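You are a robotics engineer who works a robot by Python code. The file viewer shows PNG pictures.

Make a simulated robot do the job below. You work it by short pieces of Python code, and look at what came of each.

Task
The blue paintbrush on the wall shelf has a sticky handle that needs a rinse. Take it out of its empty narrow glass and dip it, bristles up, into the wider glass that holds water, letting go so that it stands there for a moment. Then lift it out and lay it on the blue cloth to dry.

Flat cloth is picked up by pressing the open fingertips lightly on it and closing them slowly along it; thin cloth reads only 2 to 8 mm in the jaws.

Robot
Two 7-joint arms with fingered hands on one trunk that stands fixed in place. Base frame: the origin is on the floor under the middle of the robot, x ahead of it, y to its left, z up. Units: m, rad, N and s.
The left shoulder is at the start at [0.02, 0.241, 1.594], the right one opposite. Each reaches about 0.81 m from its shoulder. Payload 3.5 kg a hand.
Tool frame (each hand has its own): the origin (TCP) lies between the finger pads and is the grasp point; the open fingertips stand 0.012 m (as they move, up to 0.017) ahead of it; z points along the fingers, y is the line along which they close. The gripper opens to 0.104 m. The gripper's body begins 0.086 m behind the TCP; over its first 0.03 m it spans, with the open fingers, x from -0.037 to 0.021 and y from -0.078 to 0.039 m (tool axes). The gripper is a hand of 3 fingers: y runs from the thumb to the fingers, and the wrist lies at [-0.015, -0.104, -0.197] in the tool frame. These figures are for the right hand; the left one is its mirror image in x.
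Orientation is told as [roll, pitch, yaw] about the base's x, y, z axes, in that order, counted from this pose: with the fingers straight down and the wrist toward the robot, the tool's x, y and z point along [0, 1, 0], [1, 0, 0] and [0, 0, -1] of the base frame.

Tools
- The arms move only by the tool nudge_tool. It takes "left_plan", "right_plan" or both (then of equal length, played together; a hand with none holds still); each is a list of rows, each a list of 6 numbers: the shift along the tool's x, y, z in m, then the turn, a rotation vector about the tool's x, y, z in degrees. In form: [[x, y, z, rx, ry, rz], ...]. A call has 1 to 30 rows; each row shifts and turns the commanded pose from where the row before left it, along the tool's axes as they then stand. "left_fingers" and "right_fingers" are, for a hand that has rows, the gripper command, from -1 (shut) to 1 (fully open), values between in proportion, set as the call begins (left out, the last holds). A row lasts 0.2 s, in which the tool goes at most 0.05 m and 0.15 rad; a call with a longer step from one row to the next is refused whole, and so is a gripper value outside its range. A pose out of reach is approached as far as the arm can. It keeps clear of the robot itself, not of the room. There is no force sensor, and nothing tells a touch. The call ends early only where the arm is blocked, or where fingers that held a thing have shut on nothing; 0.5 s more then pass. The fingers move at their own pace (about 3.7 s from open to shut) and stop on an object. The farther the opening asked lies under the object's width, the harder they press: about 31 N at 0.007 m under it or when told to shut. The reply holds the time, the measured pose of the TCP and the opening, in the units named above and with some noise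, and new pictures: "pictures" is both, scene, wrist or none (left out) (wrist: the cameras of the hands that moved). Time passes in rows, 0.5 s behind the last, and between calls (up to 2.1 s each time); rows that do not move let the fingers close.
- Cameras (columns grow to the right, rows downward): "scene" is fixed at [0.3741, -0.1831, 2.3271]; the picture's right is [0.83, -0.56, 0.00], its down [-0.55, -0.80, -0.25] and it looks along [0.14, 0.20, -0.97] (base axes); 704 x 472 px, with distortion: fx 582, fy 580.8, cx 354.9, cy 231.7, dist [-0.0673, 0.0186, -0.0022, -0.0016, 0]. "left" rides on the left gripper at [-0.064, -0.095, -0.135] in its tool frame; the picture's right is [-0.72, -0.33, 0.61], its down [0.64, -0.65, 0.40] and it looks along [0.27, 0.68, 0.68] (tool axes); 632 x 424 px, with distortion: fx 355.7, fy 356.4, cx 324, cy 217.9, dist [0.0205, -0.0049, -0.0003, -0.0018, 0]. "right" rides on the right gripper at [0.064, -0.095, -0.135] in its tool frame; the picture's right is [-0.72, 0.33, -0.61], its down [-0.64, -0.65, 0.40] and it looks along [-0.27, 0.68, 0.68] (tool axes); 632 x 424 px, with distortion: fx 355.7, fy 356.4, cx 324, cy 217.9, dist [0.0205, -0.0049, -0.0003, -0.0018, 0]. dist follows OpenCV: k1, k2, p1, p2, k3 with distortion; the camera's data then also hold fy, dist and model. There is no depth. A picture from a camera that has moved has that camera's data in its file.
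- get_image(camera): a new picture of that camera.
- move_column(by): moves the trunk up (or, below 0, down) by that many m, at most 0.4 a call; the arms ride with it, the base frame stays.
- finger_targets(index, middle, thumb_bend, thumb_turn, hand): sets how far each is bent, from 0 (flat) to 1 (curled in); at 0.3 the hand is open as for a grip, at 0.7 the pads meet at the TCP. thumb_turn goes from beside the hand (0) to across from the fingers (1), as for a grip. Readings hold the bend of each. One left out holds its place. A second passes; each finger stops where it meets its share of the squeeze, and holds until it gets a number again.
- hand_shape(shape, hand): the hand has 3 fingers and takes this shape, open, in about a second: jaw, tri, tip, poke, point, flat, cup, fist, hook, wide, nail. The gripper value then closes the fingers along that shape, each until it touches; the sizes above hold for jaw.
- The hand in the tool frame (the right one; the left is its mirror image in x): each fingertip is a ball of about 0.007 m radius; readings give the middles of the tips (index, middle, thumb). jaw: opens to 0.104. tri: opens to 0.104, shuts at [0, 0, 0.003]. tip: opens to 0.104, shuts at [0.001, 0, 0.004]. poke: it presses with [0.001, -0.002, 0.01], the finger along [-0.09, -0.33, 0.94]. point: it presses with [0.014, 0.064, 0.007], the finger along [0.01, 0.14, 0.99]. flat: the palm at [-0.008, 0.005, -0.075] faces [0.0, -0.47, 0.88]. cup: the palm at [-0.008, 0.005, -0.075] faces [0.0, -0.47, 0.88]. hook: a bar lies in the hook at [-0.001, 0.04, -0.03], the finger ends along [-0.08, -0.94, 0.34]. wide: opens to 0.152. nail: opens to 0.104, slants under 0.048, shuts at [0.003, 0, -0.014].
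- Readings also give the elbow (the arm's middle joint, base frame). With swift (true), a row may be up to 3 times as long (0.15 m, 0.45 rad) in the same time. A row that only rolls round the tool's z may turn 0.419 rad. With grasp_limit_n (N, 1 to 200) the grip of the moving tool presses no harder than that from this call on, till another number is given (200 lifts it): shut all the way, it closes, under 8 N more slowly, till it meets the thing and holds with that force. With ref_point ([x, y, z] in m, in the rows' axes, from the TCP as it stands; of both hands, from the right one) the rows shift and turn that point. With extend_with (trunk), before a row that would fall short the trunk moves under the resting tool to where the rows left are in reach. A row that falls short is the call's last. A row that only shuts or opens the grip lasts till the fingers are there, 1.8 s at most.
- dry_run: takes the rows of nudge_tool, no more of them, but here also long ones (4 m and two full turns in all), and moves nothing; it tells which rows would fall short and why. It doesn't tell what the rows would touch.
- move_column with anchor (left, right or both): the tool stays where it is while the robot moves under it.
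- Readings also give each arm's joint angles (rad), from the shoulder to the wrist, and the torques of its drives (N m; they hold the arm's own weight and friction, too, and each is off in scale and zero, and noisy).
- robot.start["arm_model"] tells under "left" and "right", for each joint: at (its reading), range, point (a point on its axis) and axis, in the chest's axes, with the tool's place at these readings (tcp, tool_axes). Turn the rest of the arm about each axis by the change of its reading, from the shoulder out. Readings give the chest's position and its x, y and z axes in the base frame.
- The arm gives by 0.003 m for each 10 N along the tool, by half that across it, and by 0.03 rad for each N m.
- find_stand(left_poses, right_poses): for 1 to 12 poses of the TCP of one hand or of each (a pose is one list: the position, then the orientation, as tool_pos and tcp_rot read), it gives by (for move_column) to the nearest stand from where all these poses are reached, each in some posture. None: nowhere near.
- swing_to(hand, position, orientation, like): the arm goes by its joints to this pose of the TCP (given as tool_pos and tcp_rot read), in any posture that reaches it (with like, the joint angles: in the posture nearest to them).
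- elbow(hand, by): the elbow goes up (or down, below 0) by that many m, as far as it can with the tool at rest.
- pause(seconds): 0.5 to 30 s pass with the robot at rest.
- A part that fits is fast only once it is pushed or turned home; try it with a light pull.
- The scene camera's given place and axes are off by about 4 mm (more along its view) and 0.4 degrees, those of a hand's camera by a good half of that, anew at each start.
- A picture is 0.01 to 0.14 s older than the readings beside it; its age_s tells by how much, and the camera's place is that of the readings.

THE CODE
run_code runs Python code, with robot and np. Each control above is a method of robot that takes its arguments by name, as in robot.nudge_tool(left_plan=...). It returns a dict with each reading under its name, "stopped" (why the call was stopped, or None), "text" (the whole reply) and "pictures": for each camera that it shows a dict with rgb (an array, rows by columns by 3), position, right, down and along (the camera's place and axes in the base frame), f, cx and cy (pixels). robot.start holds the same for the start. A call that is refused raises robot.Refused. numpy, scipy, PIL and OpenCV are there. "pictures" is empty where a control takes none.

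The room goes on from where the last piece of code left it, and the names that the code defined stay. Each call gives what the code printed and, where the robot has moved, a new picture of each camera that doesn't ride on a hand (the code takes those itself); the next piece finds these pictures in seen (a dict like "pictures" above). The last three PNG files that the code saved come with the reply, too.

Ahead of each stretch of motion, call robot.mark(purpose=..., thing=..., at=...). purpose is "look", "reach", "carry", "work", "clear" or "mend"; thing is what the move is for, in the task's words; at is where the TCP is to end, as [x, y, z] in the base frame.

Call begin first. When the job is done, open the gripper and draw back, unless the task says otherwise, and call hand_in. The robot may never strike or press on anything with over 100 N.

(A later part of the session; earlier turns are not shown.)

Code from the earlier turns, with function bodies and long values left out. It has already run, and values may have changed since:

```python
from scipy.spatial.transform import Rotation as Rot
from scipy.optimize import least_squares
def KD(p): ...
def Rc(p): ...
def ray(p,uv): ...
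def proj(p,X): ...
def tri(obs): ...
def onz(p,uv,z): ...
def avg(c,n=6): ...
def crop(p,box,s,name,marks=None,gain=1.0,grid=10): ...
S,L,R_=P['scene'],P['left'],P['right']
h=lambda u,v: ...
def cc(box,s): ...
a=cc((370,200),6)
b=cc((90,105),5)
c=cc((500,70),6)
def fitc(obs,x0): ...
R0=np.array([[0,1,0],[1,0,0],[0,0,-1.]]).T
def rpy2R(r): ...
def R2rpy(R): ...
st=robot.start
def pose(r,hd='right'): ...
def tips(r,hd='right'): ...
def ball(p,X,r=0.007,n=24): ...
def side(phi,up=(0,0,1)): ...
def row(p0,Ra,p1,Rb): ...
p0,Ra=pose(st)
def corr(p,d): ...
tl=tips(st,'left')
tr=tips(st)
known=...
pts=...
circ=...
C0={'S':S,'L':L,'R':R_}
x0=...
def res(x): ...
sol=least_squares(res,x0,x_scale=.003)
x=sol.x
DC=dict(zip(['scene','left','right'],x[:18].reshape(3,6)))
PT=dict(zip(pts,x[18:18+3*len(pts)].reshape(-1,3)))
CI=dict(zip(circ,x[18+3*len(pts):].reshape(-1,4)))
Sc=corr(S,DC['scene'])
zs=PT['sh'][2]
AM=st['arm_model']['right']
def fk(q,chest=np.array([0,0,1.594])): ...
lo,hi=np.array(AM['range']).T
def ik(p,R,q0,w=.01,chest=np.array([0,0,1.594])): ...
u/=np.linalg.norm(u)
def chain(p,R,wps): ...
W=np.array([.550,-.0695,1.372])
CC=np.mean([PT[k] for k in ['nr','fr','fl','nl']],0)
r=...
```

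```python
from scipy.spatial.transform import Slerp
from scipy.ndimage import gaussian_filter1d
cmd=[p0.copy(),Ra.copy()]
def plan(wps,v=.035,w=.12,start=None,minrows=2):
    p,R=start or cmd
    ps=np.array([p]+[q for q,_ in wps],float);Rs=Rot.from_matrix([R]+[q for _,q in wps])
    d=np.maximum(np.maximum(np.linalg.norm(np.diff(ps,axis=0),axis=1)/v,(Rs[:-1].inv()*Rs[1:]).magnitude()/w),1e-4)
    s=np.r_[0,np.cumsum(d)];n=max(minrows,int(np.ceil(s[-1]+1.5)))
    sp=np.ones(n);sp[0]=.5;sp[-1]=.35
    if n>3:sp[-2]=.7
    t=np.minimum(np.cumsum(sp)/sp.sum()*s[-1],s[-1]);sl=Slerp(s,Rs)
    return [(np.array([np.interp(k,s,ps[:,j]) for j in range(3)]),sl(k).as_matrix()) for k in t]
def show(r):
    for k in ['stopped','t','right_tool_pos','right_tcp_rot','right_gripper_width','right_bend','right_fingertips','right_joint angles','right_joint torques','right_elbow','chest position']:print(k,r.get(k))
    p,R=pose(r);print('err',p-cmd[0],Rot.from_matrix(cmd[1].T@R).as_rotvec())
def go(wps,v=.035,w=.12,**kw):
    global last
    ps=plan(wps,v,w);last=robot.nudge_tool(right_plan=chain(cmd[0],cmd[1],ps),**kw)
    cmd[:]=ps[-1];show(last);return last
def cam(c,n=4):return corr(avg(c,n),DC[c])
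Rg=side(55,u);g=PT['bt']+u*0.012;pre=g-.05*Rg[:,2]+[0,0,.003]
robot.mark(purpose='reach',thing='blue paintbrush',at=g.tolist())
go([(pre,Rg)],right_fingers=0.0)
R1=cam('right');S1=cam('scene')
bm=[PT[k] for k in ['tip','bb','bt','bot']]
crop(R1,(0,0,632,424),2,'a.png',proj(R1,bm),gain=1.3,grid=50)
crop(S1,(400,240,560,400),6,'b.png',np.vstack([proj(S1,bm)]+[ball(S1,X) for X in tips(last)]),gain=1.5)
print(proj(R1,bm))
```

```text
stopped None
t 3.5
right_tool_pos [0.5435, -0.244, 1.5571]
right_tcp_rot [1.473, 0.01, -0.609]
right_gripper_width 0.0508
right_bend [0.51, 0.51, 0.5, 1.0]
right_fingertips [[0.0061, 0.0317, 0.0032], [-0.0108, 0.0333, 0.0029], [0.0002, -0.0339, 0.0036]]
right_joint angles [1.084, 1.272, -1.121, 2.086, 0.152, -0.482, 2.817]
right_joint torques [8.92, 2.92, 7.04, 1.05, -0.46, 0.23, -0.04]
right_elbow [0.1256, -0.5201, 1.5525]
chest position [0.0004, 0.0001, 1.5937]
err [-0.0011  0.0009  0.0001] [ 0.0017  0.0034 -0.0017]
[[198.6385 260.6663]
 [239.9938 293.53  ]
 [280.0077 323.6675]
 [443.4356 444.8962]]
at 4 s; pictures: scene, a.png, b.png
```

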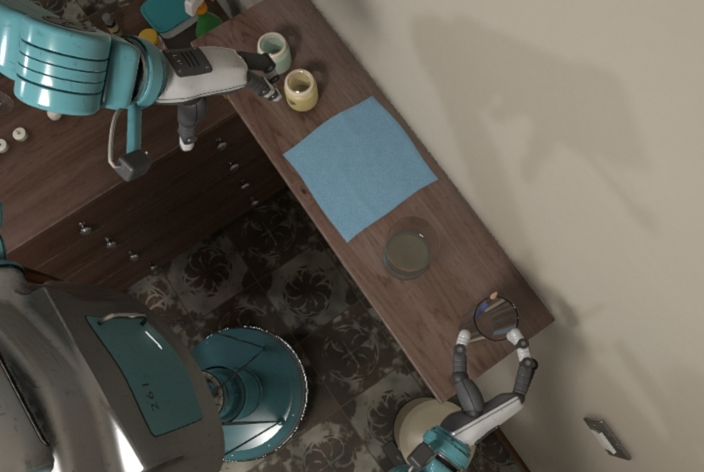

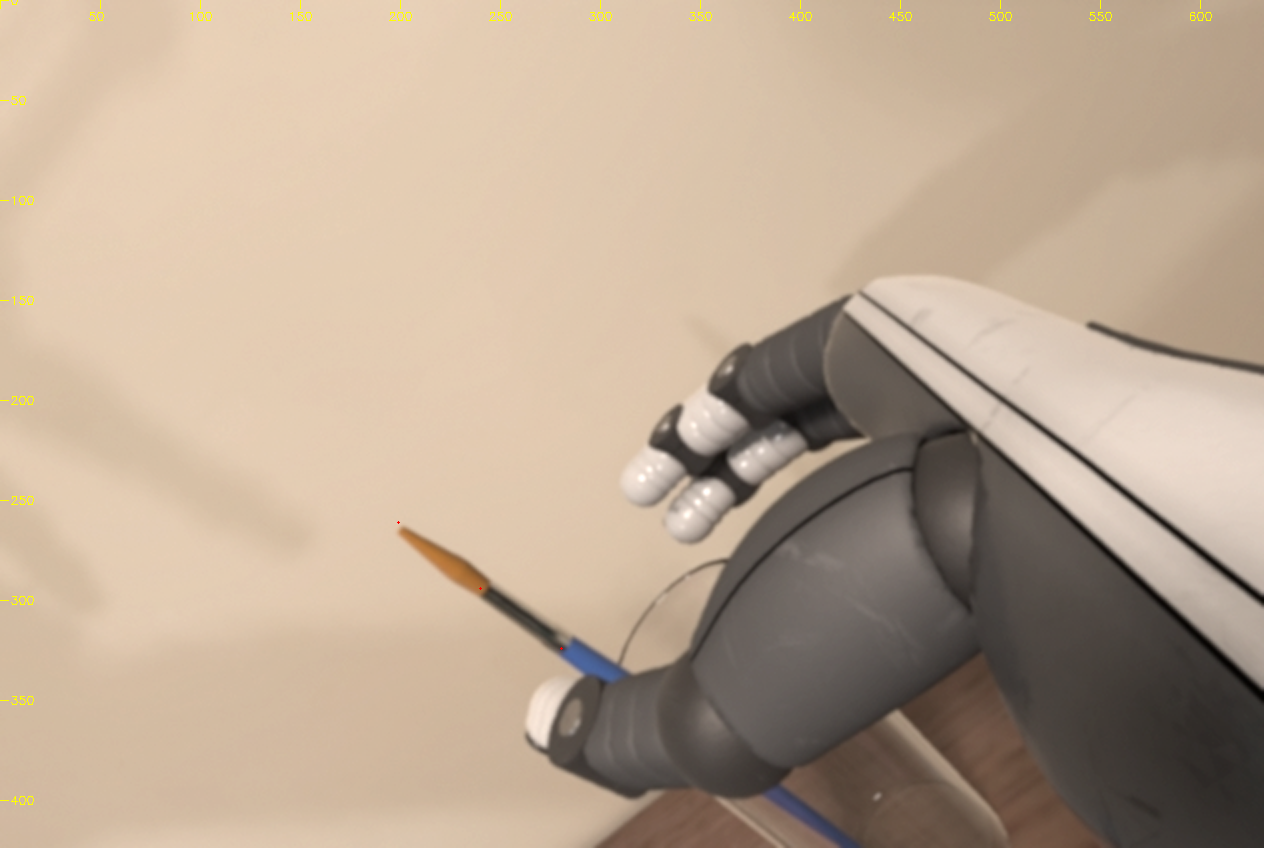

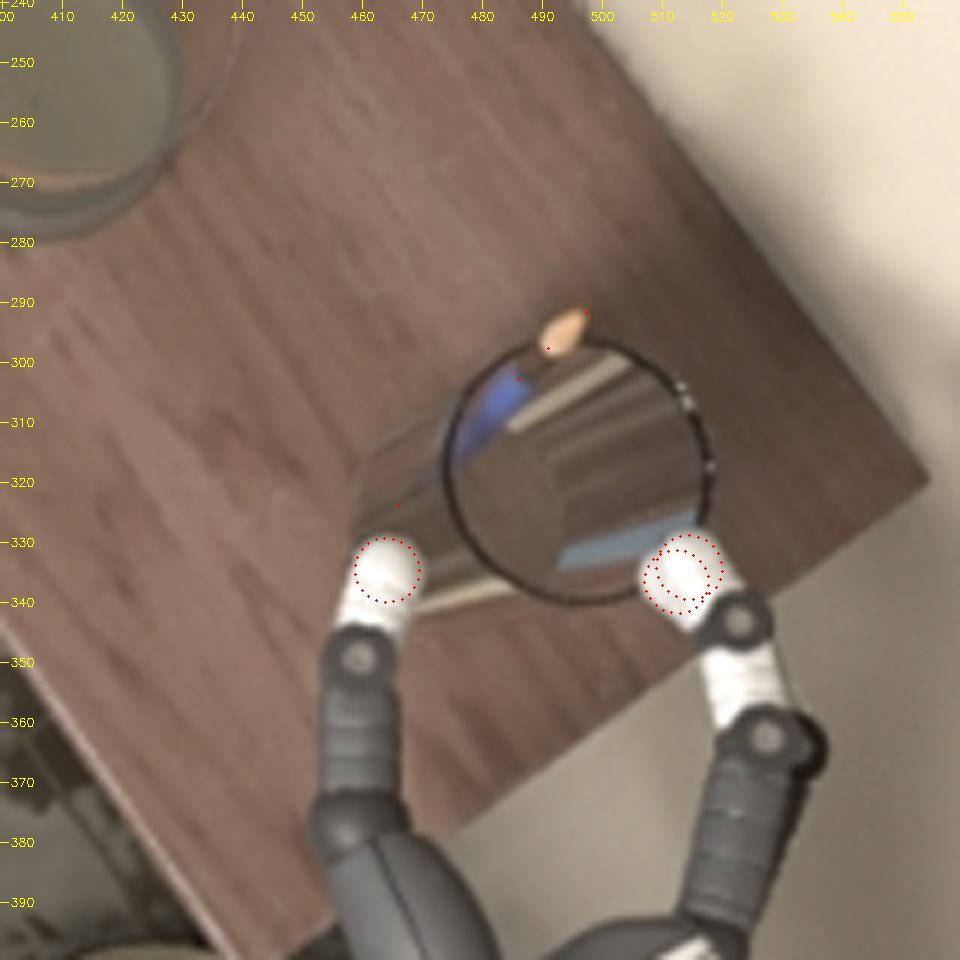

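```python
Rc0=corr(R_,DC['right']);CC0={'S':Sc,'R':Rc0}
B={}
for k,uv in [('tip',(199.5,264)),('bb',(243,294)),('bt',(284,324))]:
    B[k],e=tri([(CC0[n],q) for n,q in pts[k]]+[(R1,uv)]*2);print(k,B[k],e)
mid=(B['bb']+B['bt'])/2
g=mid+u*.0025-.003*Rg[:,2]+np.array([.0005,-.0005,0]);print(g)
robot.mark(purpose='reach',thing='blue paintbrush',at=g.tolist())
go([(g,Rg)],v=.018,right_fingers=-0.45)
R2=cam('right');S2=cam('scene');bm=list(B.values())
crop(R2,(170,190,430,420),4,'a.png',np.vstack([proj(R2,bm)]+[ball(R2,X) for X in tips(last)]),gain=1.3,grid=20)
crop(S2,(440,260,550,370),8,'b.png',np.vstack([proj(S2,bm)]+[ball(S2,X) for X in tips(last)]),gain=1.5)
p,R=pose(last);print((np.array(bm)-p)@R)
```

```text
tip [ 0.5781 -0.2002  1.5952] [0.0003, 0.0013, 0.0008, 0.0008]
bb [ 0.5753 -0.2031  1.5656] [0.0006, 0.0005, 0.0002, 0.0002]
bt [ 0.5736 -0.2055  1.5345] [0.0007, 0.0009, 0.0003, 0.0003]
[ 0.5734 -0.207   1.5528]
stopped None
t 5.0
right_tool_pos [0.5729, -0.2055, 1.5529]
right_tcp_rot [1.473, 0.01, -0.609]
right_gripper_width 0.0282
right_bend [0.59, 0.59, 0.6, 1.0]
right_fingertips [[0.0066, 0.0209, 0.0039], [-0.011, 0.0221, 0.0042], [0.0003, -0.0207, 0.0033]]
right_joint angles [1.023, 1.079, -1.019, 2.004, 0.204, -0.574, 2.663]
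right_joint torques [10.56, 3.26, 6.64, 1.16, -0.49, 0.38, -0.07]
right_elbow [0.1695, -0.4963, 1.521]
chest position [0.0002, 0.0, 1.5934]
err [-0.0005  0.0015  0.0001] [ 0.0017  0.0034 -0.0017]
[[ 0.0429  0.0008  0.0032]
 [ 0.013   0.0004  0.0021]
 [-0.0183  0.0007  0.0022]]
at 5 s; pictures: scene, a.png, b.png
```

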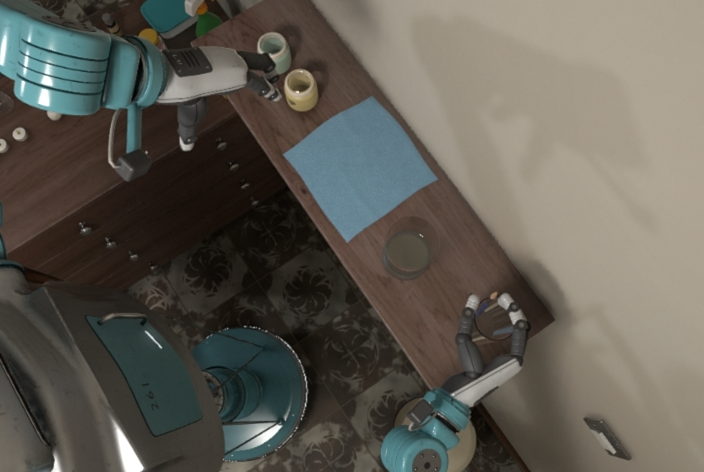

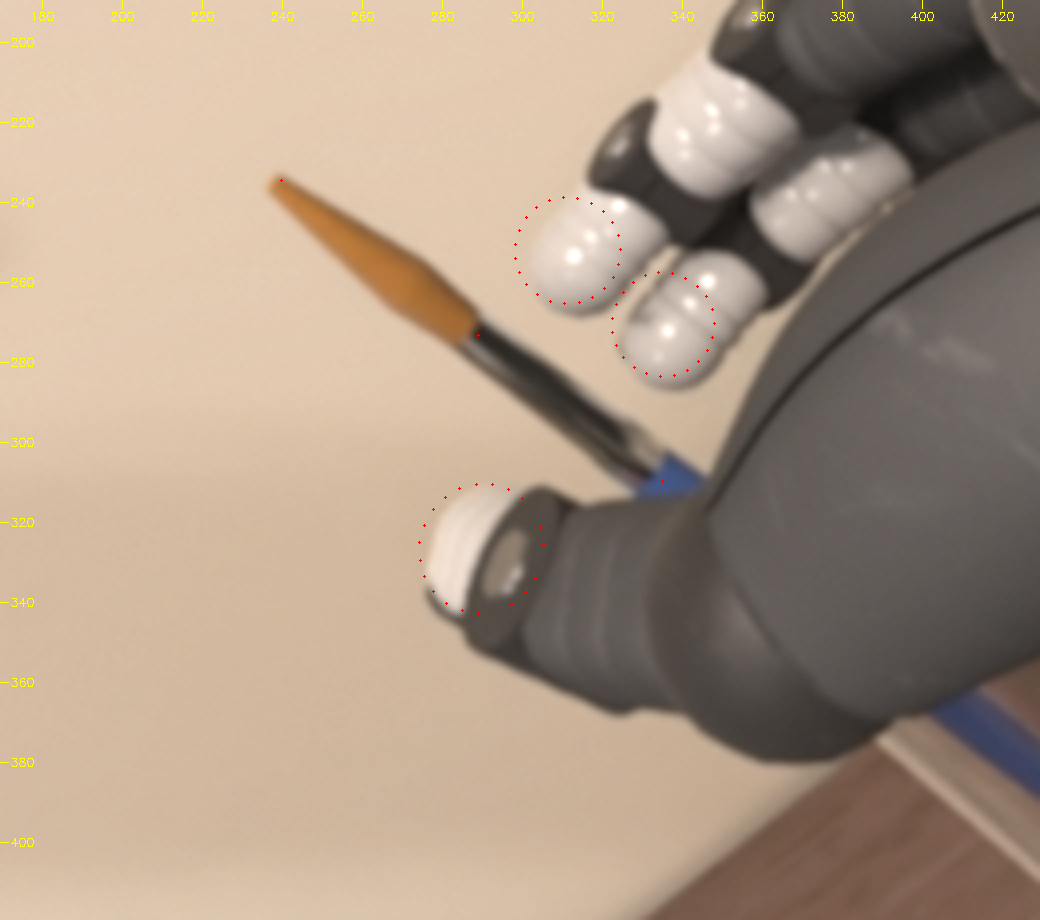

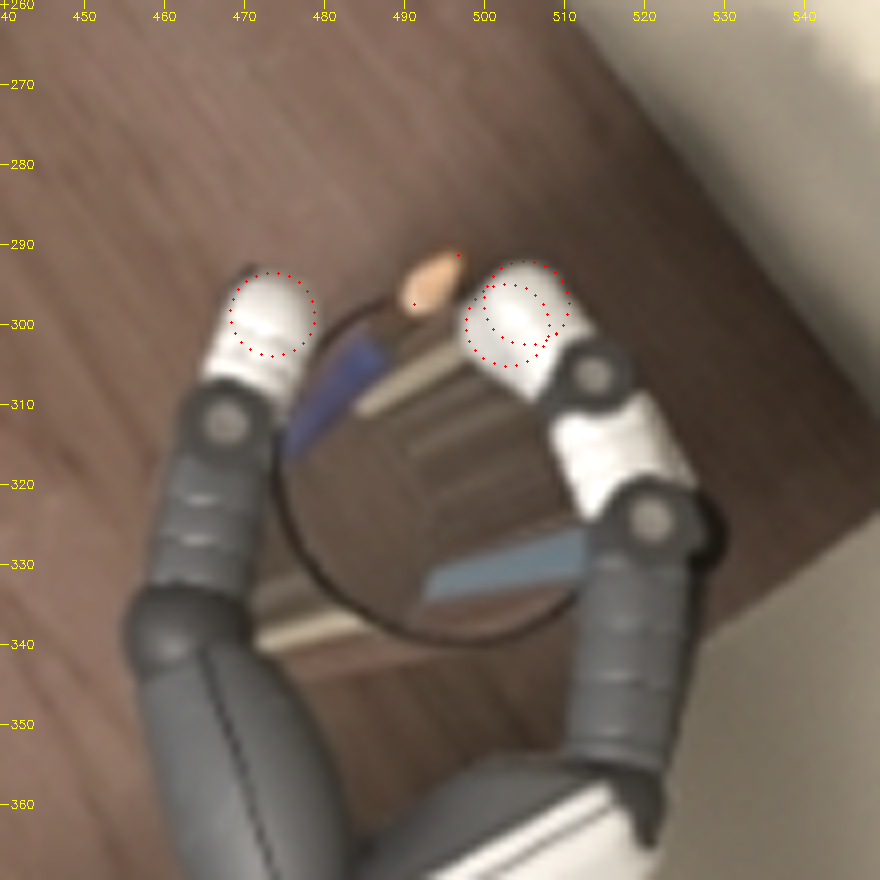

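```python
def grip(val,n=1,**kw):
    global last
    last=robot.nudge_tool(right_plan=[[0]*6]*n,right_fingers=val,**kw);show(last);return last
grip(-1,grasp_limit_n=8)
R3=cam('right');S3=cam('scene')
crop(R3,(170,190,470,424),4,'a.png',np.vstack([proj(R3,bm)]+[ball(R3,X) for X in tips(last)]),gain=1.3,grid=20)
crop(S3,(440,260,550,370),8,'b.png',np.vstack([proj(S3,bm)]+[ball(S3,X) for X in tips(last)]),gain=1.5)
```

```text
stopped None
t 6.9
right_tool_pos [0.5728, -0.206, 1.553]
right_tcp_rot [1.473, 0.01, -0.609]
right_gripper_width 0.0001
right_bend [0.71, 0.71, 0.7, 1.0]
right_fingertips [[0.0052, 0.0055, 0.0031], [-0.0111, 0.0021, 0.0034], [0.001, -0.0044, 0.0017]]
right_joint angles [1.023, 1.08, -1.019, 2.004, 0.204, -0.574, 2.665]
right_joint torques [10.63, 3.15, 6.62, 1.36, -0.39, 0.41, -0.07]
right_elbow [0.1695, -0.4963, 1.521]
chest position [0.0003, 0.0001, 1.5934]
err [-0.0006  0.001   0.0002] [ 0.0017  0.0034 -0.0017]
at 7 s; pictures: scene, a.png, b.png
```

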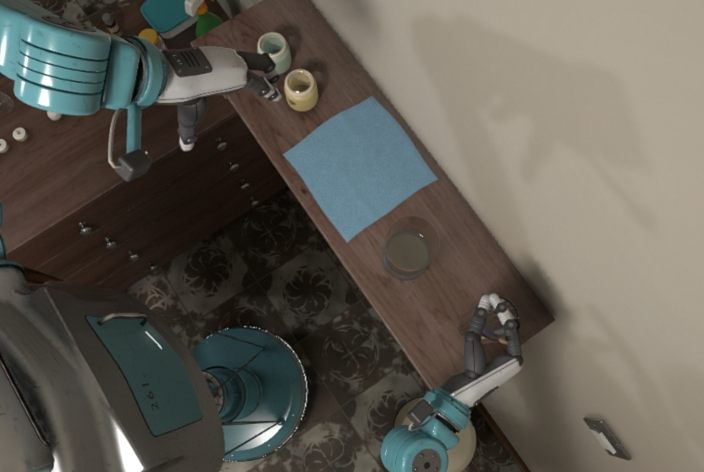

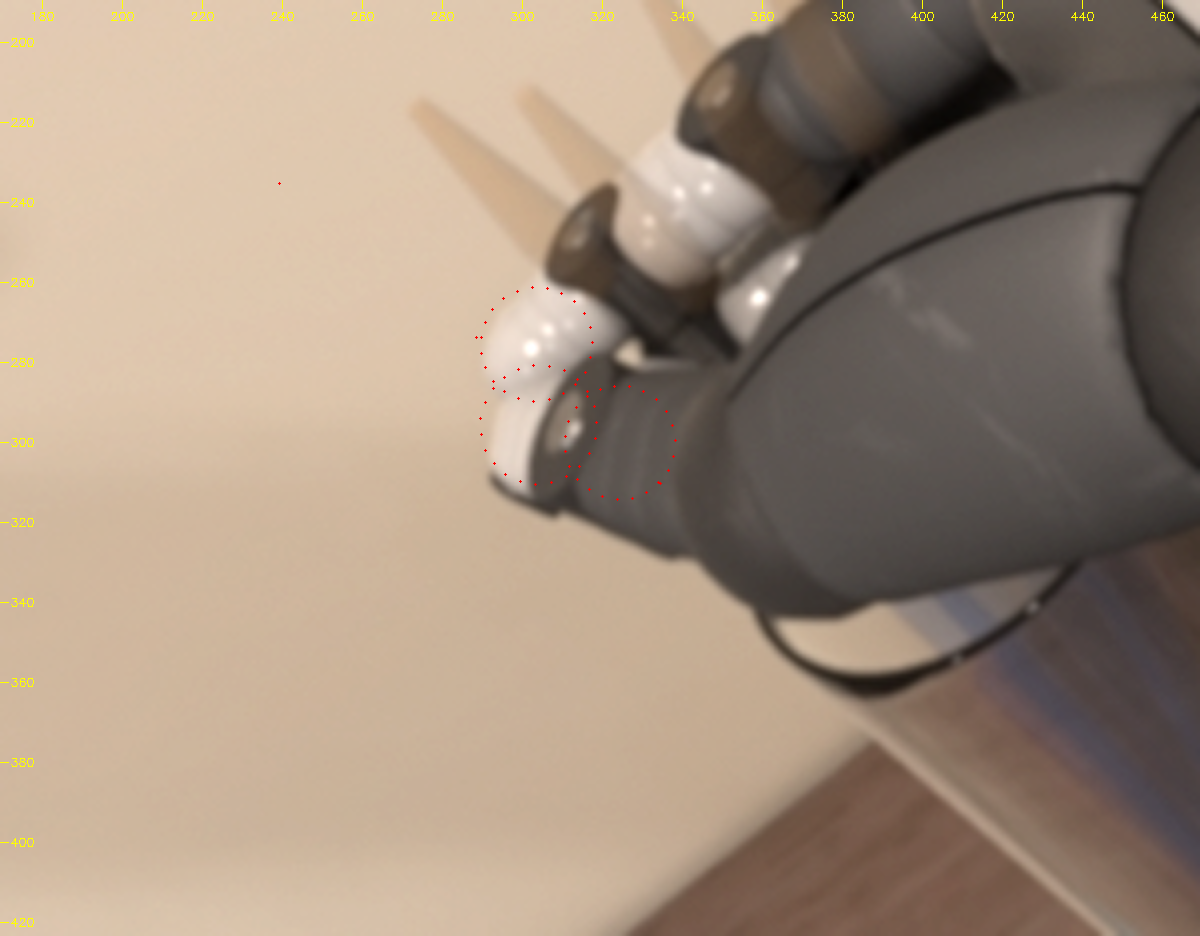

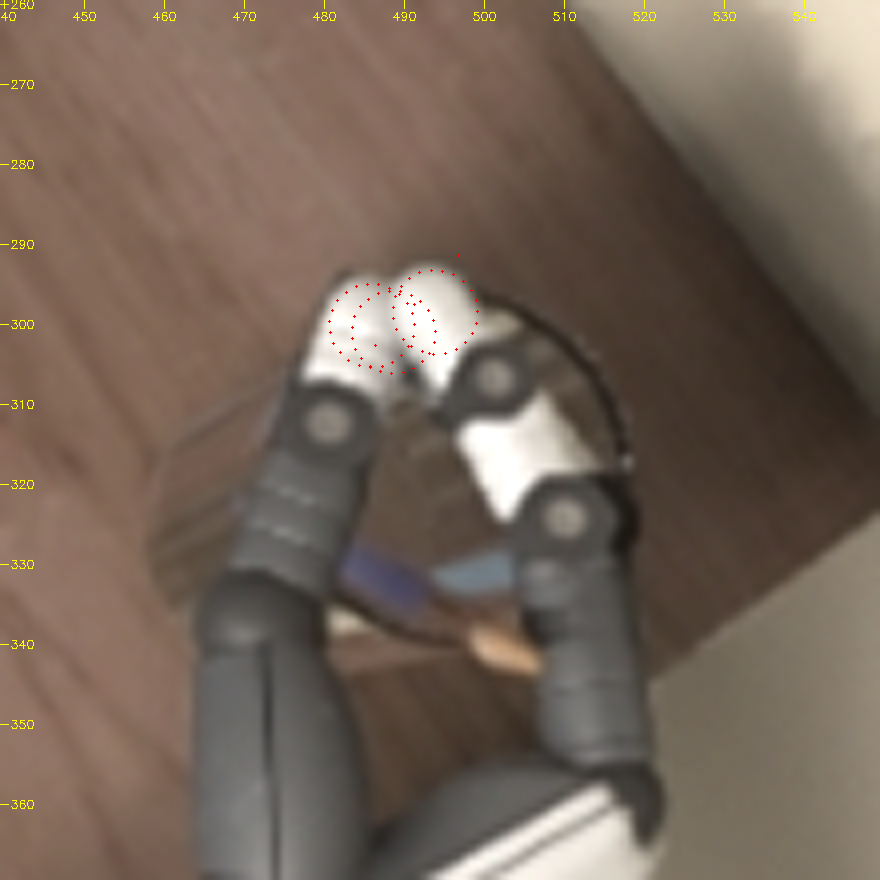

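```python
print(last['text'])
R3=cam('right');S3=cam('scene');L3=cam('left')
crop(R3,(0,0,632,424),2,'a.png',gain=1.3,grid=50)
crop(S3,(440,270,550,400),8,'b.png',gain=1.6)
```

```text
t: 6.9
left_tool_pos: [0.4151, 0.1394, 1.7139]
left_tcp_rot: [-0.003, -0.001, 0.0]
left_gripper_width: 0.1036
left_shape: jaw
left_bend: [0.3, 0.3, 0.3, 0.97]
left_fingertips: [[-0.0068, 0.0586, 0.0029], [0.0103, 0.0594, 0.0044], [0.0, -0.0592, 0.002]]
left_joint angles: [2.311, 0.579, -1.447, 1.641, -1.478, 1.738, -2.066]
left_joint torques: [10.37, -1.13, 4.27, -2.4, -0.48, -0.31, -0.03]
left_elbow: [0.2169, 0.3815, 1.7778]
right_tool_pos: [0.5728, -0.206, 1.553]
right_tcp_rot: [1.473, 0.01, -0.609]
right_gripper_width: 0.0001
right_shape: jaw
right_bend: [0.71, 0.71, 0.7, 1.0]
right_fingertips: [[0.0052, 0.0055, 0.0031], [-0.0111, 0.0021, 0.0034], [0.001, -0.0044, 0.0017]]
right_joint angles: [1.023, 1.08, -1.019, 2.004, 0.204, -0.574, 2.665]
right_joint torques: [10.63, 3.15, 6.62, 1.36, -0.39, 0.41, -0.07]
right_elbow: [0.1695, -0.4963, 1.521]
right joints allow a turn about the tool's z of: [2.793, -6.283]
trunk travel left (down, up): [-0.688, 0.066]
chest position: [0.0003, 0.0001, 1.5934]
chest axes: [[1.0, 0.0, -0.0011], [0.0, 1.0, 0.0], [0.0011, 0.0, 1.0]]
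at 7 s; pictures: a.png, b.png
```

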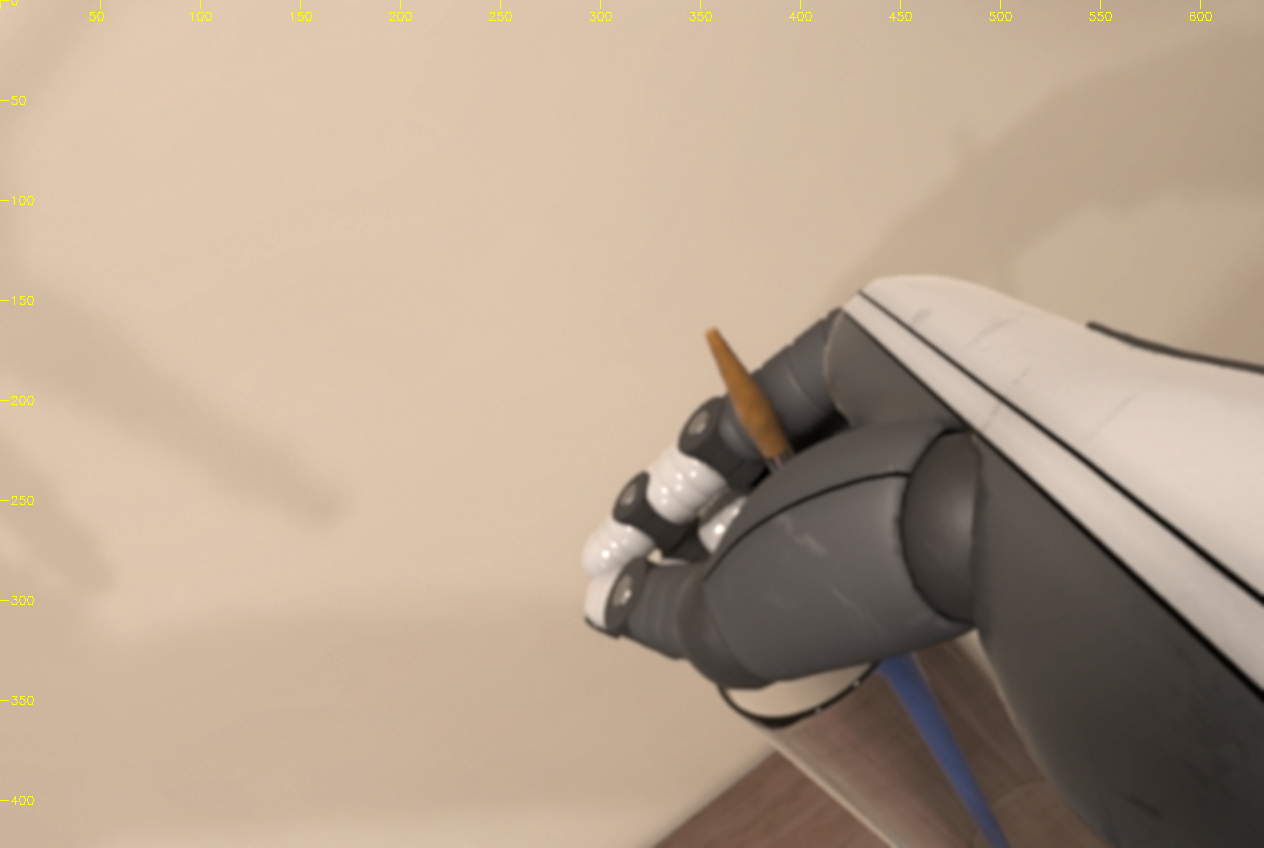

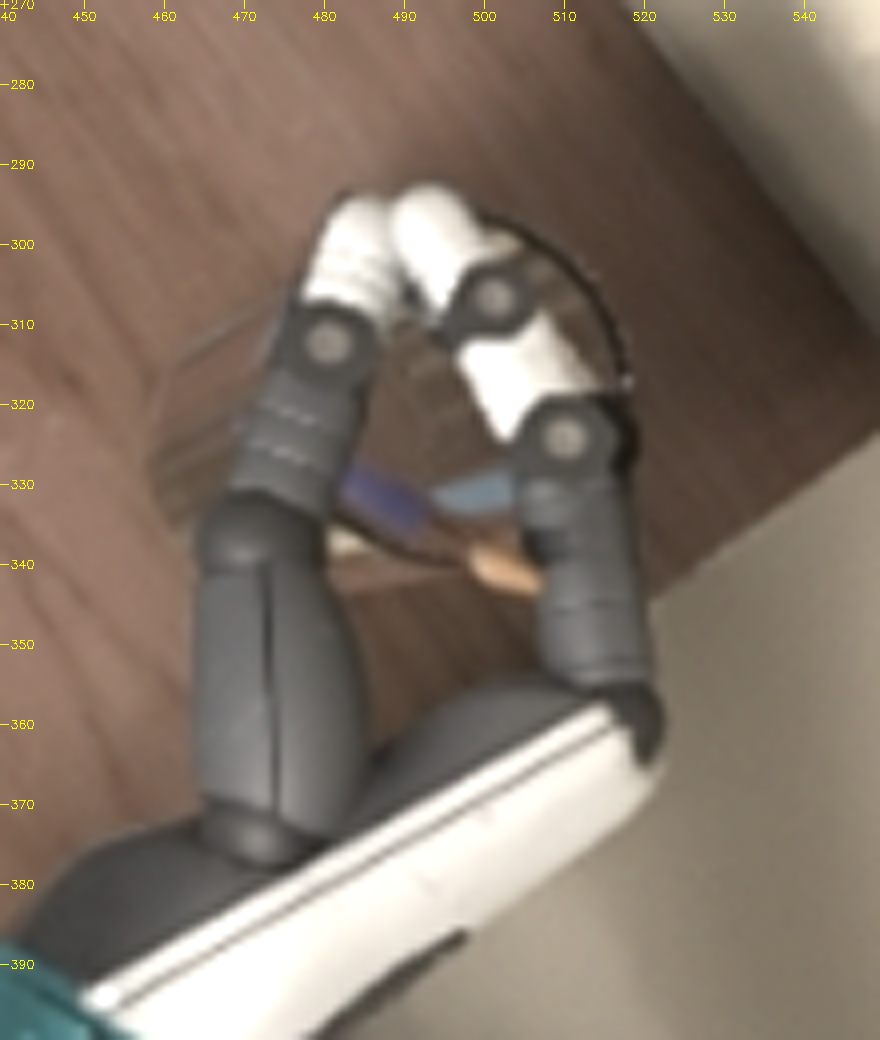

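```python
R3=cam('right',8);S3=cam('scene',8)
tip,e=tri([(R3,(355.3,164.5)),(S3,(507.3,342.8))]);print(tip,e)
bb,e=tri([(R3,(388.5,226.5)),(S3,(499,338.8))]);print(bb,e,np.linalg.norm(tip-bb))
print(np.linalg.norm(B['tip']-B['bb']),np.linalg.norm(B['bt']-B['bb']),np.linalg.norm(B['bt']-PT['bot']))
def fitbrush(pobs,lobs,m0,u0):
    # s along the brush from the ferrule's middle
    def un(x):
        v=u0+x[3]*e1+x[4]*e2;return x[:3],v/np.linalg.norm(v)
    u0=np.array(u0,float);u0/=np.linalg.norm(u0);e1=np.cross(u0,[.3,.9,.1]);e1/=np.linalg.norm(e1);e2=np.cross(u0,e1)
    def f(x):
        m,v=un(x);r=[]
        for p,s,uv in pobs:r+=list(proj(p,m+s*v)[0]-uv)
        for p,uv in lobs:
            o,d=ray(p,uv);n=np.cross(m-o,v);n/=np.linalg.norm(n);r.append(n@d*p['f'])
        return r
    s=least_squares(f,np.r_[m0,0,0]);print('res',np.round(s.fun,1));return un(s.x)
ST,SB,SH=.0455,.0156,-.0156
m,u2=fitbrush([(R3,ST,(355.3,164.5)),(S3,ST,(507.3,342.8)),(R3,SB,(388.5,226.5)),(S3,SB,(499,338.8)),(S3,SH,(492.3,334))],[(R3,(447.5,329)),(R3,(499,422)),(S3,(483,328.8))],bb,tip-bb)
print(m,u2,np.degrees(np.arccos(u2[2])),np.degrees(np.arctan2(u2[1],u2[0])),'bottom',m-.17*u2,m-.185*u2)
line=lambda m,v:[m+s*v for s in [ST,SB,0,SH,-.04,-.06,-.08,-.1,-.12,-.14,-.16,-.17,-.18]]
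ring=lambda c:[[c[0]+c[3]*np.cos(t),c[1]+c[3]*np.sin(t),c[2]] for t in np.linspace(0,6.28,60)]
crop(R3,(280,140,560,424),4,'a.png',proj(R3,line(m,u2)+ring(CI['nrim'])),gain=1.4,grid=20)
crop(S3,(440,270,550,370),9,'b.png',proj(S3,line(m,u2)+ring(CI['nrim'])),gain=1.6)
for phi in [55,62,70]:
    Rn=side(phi,u2);gn=m+.0025*u2-.0038*Rn[:,2]
    print(phi,robot.dry_run(right_plan=chain(*cmd,[(gn,Rn)]))['text'],ik(gn,Rn,np.array(last['right_joint angles'])),gn+Rn@[-.015,-.104,-.197])
```

```text
[ 0.55   -0.2603  1.5919] [0.0005, 0.0005]
[ 0.5513 -0.2534  1.5627] [0.0012, 0.0012] 0.030105659967327003
0.029932655594318285 0.03127142414260715 0.15187460215307638
res [-0.4  1.5 -0.2  0.7 -0.1 -0.7  1.7  1.2  2.3  2.6  0.9  0.3 -1.1]
[ 0.5537 -0.2518  1.5474] [-0.0988 -0.1861  0.9775] 12.166373880545061 -117.96691367852465 bottom [ 0.5705 -0.2202  1.3813] [ 0.572  -0.2174  1.3666]
55 every row is in reach
right fingertips at the last pose, as now bent (base frame): [[0.556, -0.255, 1.556], [0.555, -0.251, 1.539], [0.548, -0.251, 1.55]] (array([ 0.3939,  0.9443, -0.393 ,  1.9808, -0.0956, -0.3061,  2.8144]), np.float64(0.0009923506413347495)) [ 0.3562 -0.3501  1.496 ]
62 every row is in reach
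right fingertips at the last pose, as now bent (base frame): [[0.557, -0.255, 1.556], [0.555, -0.251, 1.539], [0.548, -0.251, 1.55]] (array([ 0.4398,  0.9872, -0.4332,  1.8818,  0.0906, -0.0977,  2.6805]), np.float64(0.0009085621315071435)) [ 0.3709 -0.374   1.4929]
70 every row is in reach
right fingertips at the last pose, as now bent (base frame): [[0.557, -0.254, 1.556], [0.555, -0.251, 1.539], [0.548, -0.252, 1.55]] (array([ 0.6011,  1.0712, -0.637 ,  1.7498,  0.2741,  0.145 ,  2.5906]), np.float64(0.0007498550152805002)) [ 0.3912 -0.3989  1.4902]
at 7 s; pictures: scene, a.png, b.png
```

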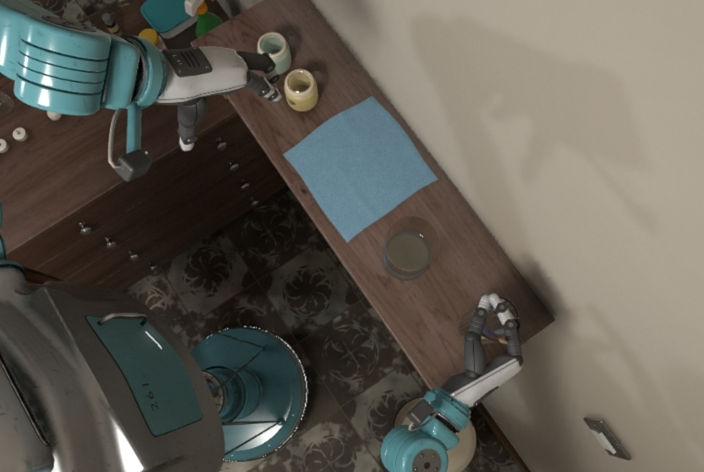

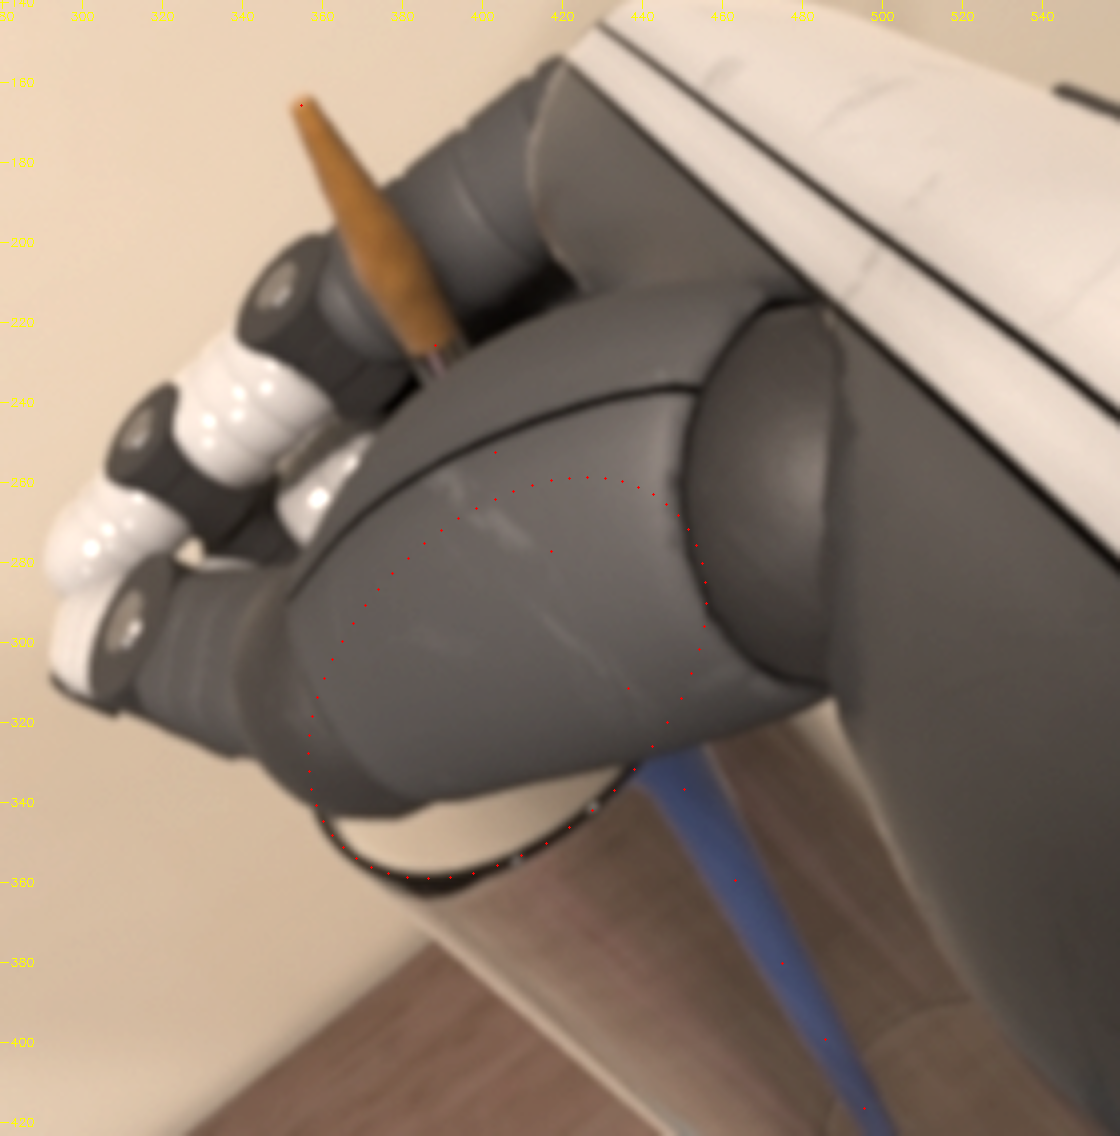

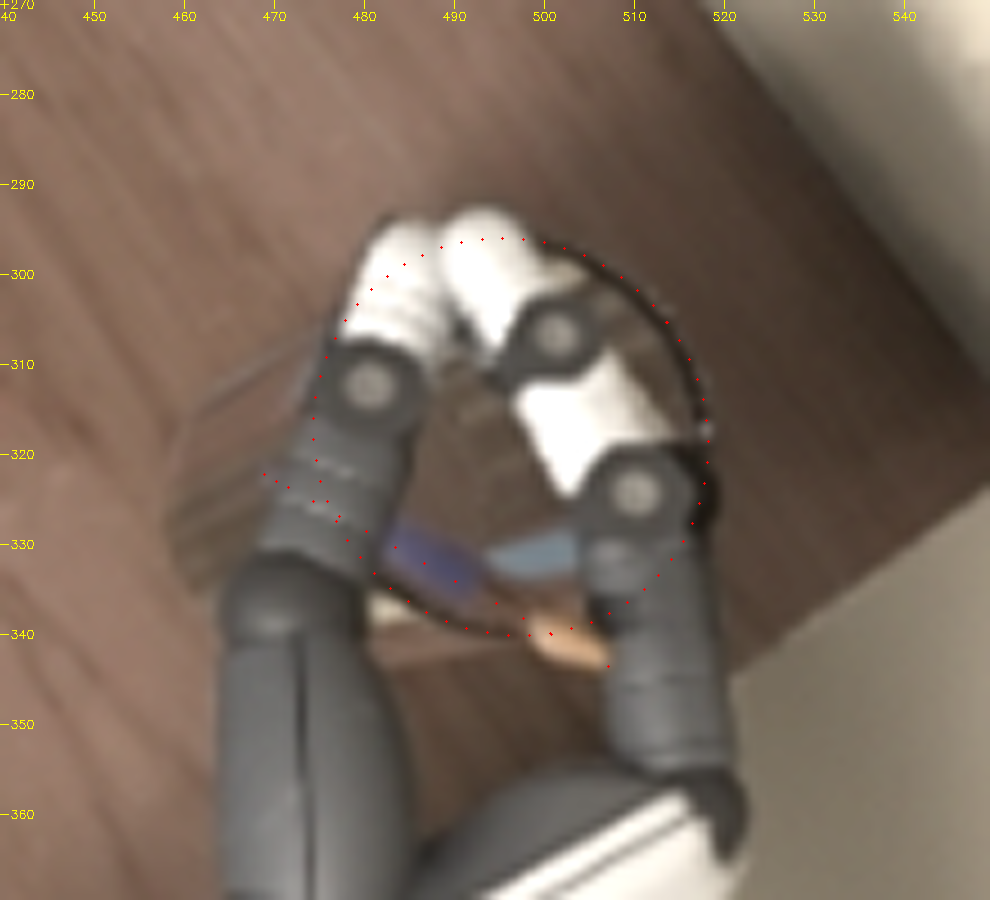

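```python
Rn=side(55,u2);bias=np.array([-.0006,.001,.0002])
gn=m-.019*u2-.0035*Rn[:,2]-bias
robot.mark(purpose='mend',thing='blue paintbrush',at=gn.tolist())
go([(gn+.012*u2,Rn),(gn,Rn)],v=.014,w=.08,right_fingers=-0.6)
R4=cam('right',8);S4=cam('scene',8)
def views(Rp,Sp,m,v,sbox,extra=[]):
    crop(Rp,(190,170,470,424),4,'a.png',np.vstack([proj(Rp,line(m,v)+extra)]+[ball(Rp,X) for X in tips(last)]),gain=1.3,grid=20)
    crop(Sp,sbox,11,'b.png',np.vstack([proj(Sp,line(m,v)+extra)]+[ball(Sp,X) for X in tips(last)]),gain=1.6)
views(R4,S4,m,u2,(450,295,540,385),ring(CI['nrim']))
p,R=pose(last);print((np.array(line(m,u2))[:5]-p)@R)
```

```text
stopped None
t 9.3
right_tool_pos [0.5529, -0.2526, 1.528]
right_tcp_rot [1.781, 0.026, -0.608]
right_gripper_width 0.0211
right_bend [0.62, 0.63, 0.62, 1.0]
right_fingertips [[0.0065, 0.0178, 0.0041], [-0.0106, 0.017, 0.0046], [0.0004, -0.0184, 0.0033]]
right_joint angles [0.351, 0.894, -0.379, 1.95, -0.171, -0.267, 2.831]
right_joint torques [7.95, 5.73, 4.96, 3.09, -0.24, 0.32, -0.1]
right_elbow [0.1108, -0.4695, 1.4157]
chest position [0.0001, 0.0001, 1.5935]
err [-0.0013 -0.0005  0.0001] [ 0.0029 -0.0006  0.0002]
[[ 0.0643 -0.0003  0.0051]
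 [ 0.0344 -0.0003  0.0051]
 [ 0.0188 -0.0003  0.0051]
 [ 0.0032 -0.0003  0.0051]
 [-0.0212 -0.0003  0.0051]]
at 9 s; pictures: scene, a.png, b.png
```

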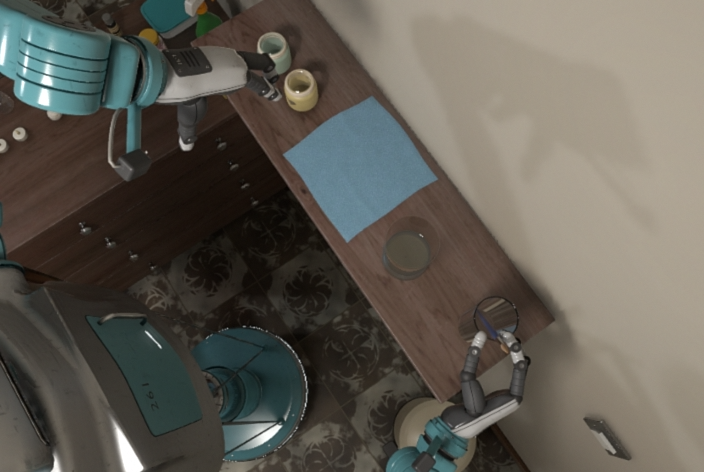

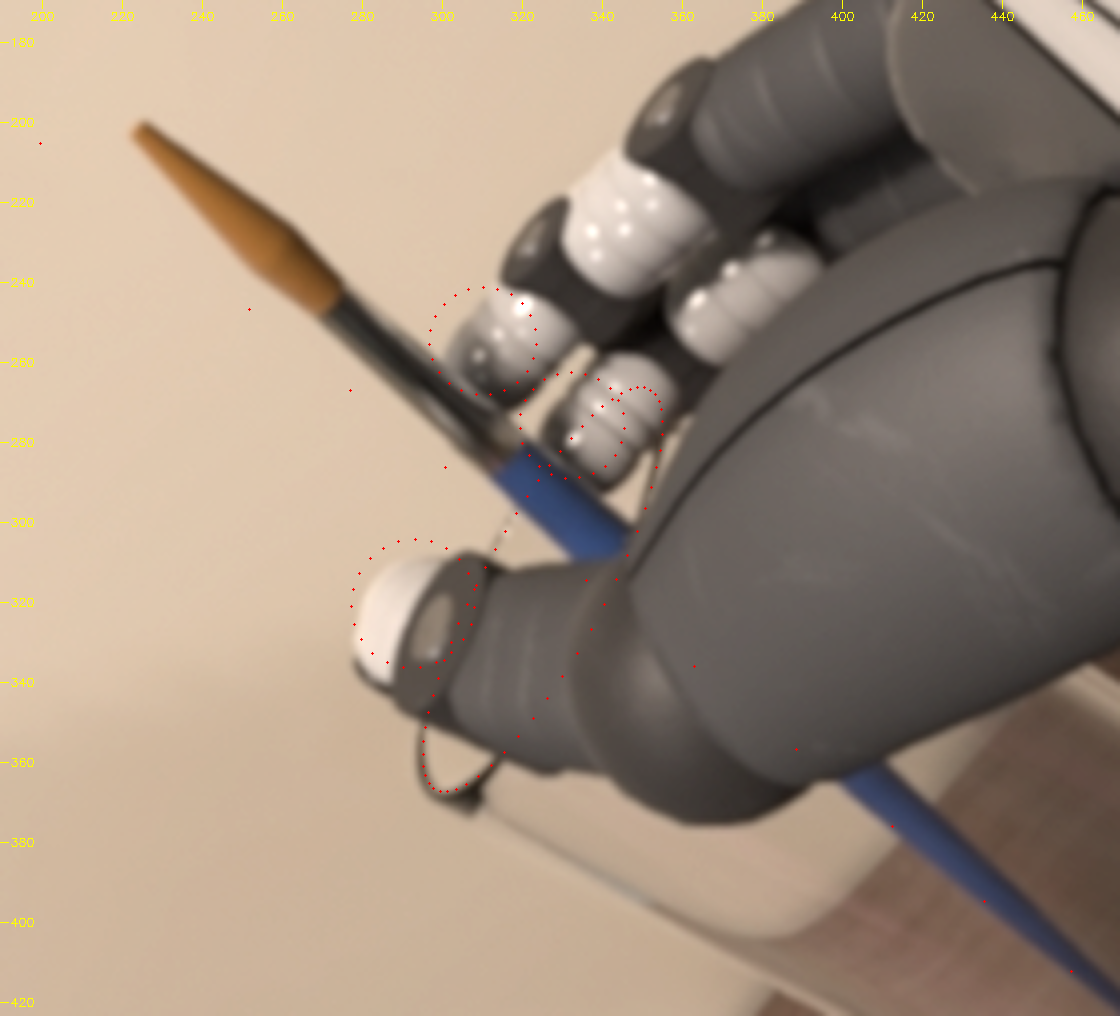

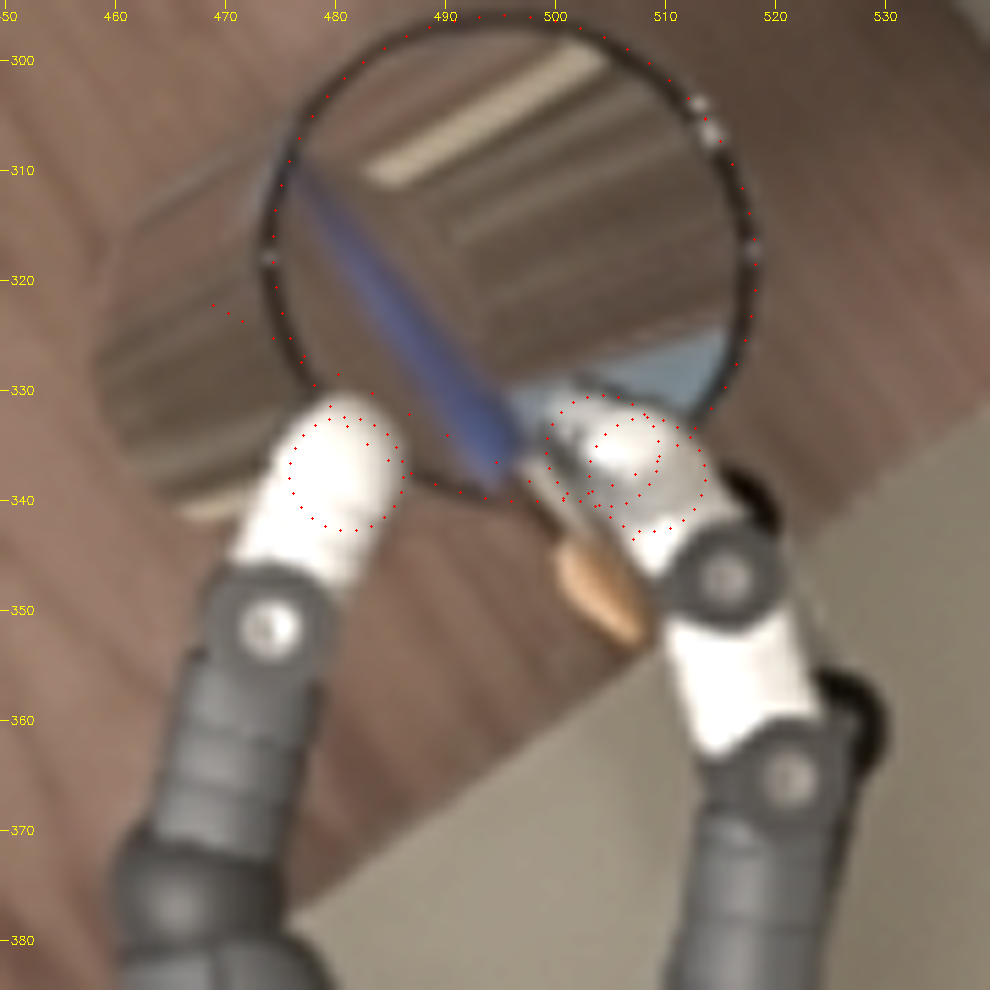

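```python
# hand-eye from the start
Hc=Ra.T@Rc(R_);Hp=Ra.T@(R_['position']-p0);print(Hp)
def toolnow(n=6):
    q=avg('right',n);R=Rc(q)@Hc.T;return q['position']-R@Hp,R
R5=cam('right',8);S5=cam('scene',8)
pn,Rnow=toolnow();print(pn,pose(last)[0],cmd[0],Rot.from_matrix(cmd[1].T@Rnow).as_rotvec())
print(np.abs(R5['rgb'].astype(int)-R4['rgb'])[170:424,190:470].max())
crop(R5,(190,170,480,424),4,'a.png',gain=1.3,grid=20)
crop(S5,(450,295,540,385),11,'b.png',gain=1.4)
```

```text
[ 0.0659 -0.0948 -0.1353]
[ 0.5532 -0.2514  1.5261] [ 0.5529 -0.2526  1.528 ] [ 0.5542 -0.2521  1.5279] [ 0.0051 -0.0023  0.0018]
4
at 9 s; pictures: a.png, b.png
```

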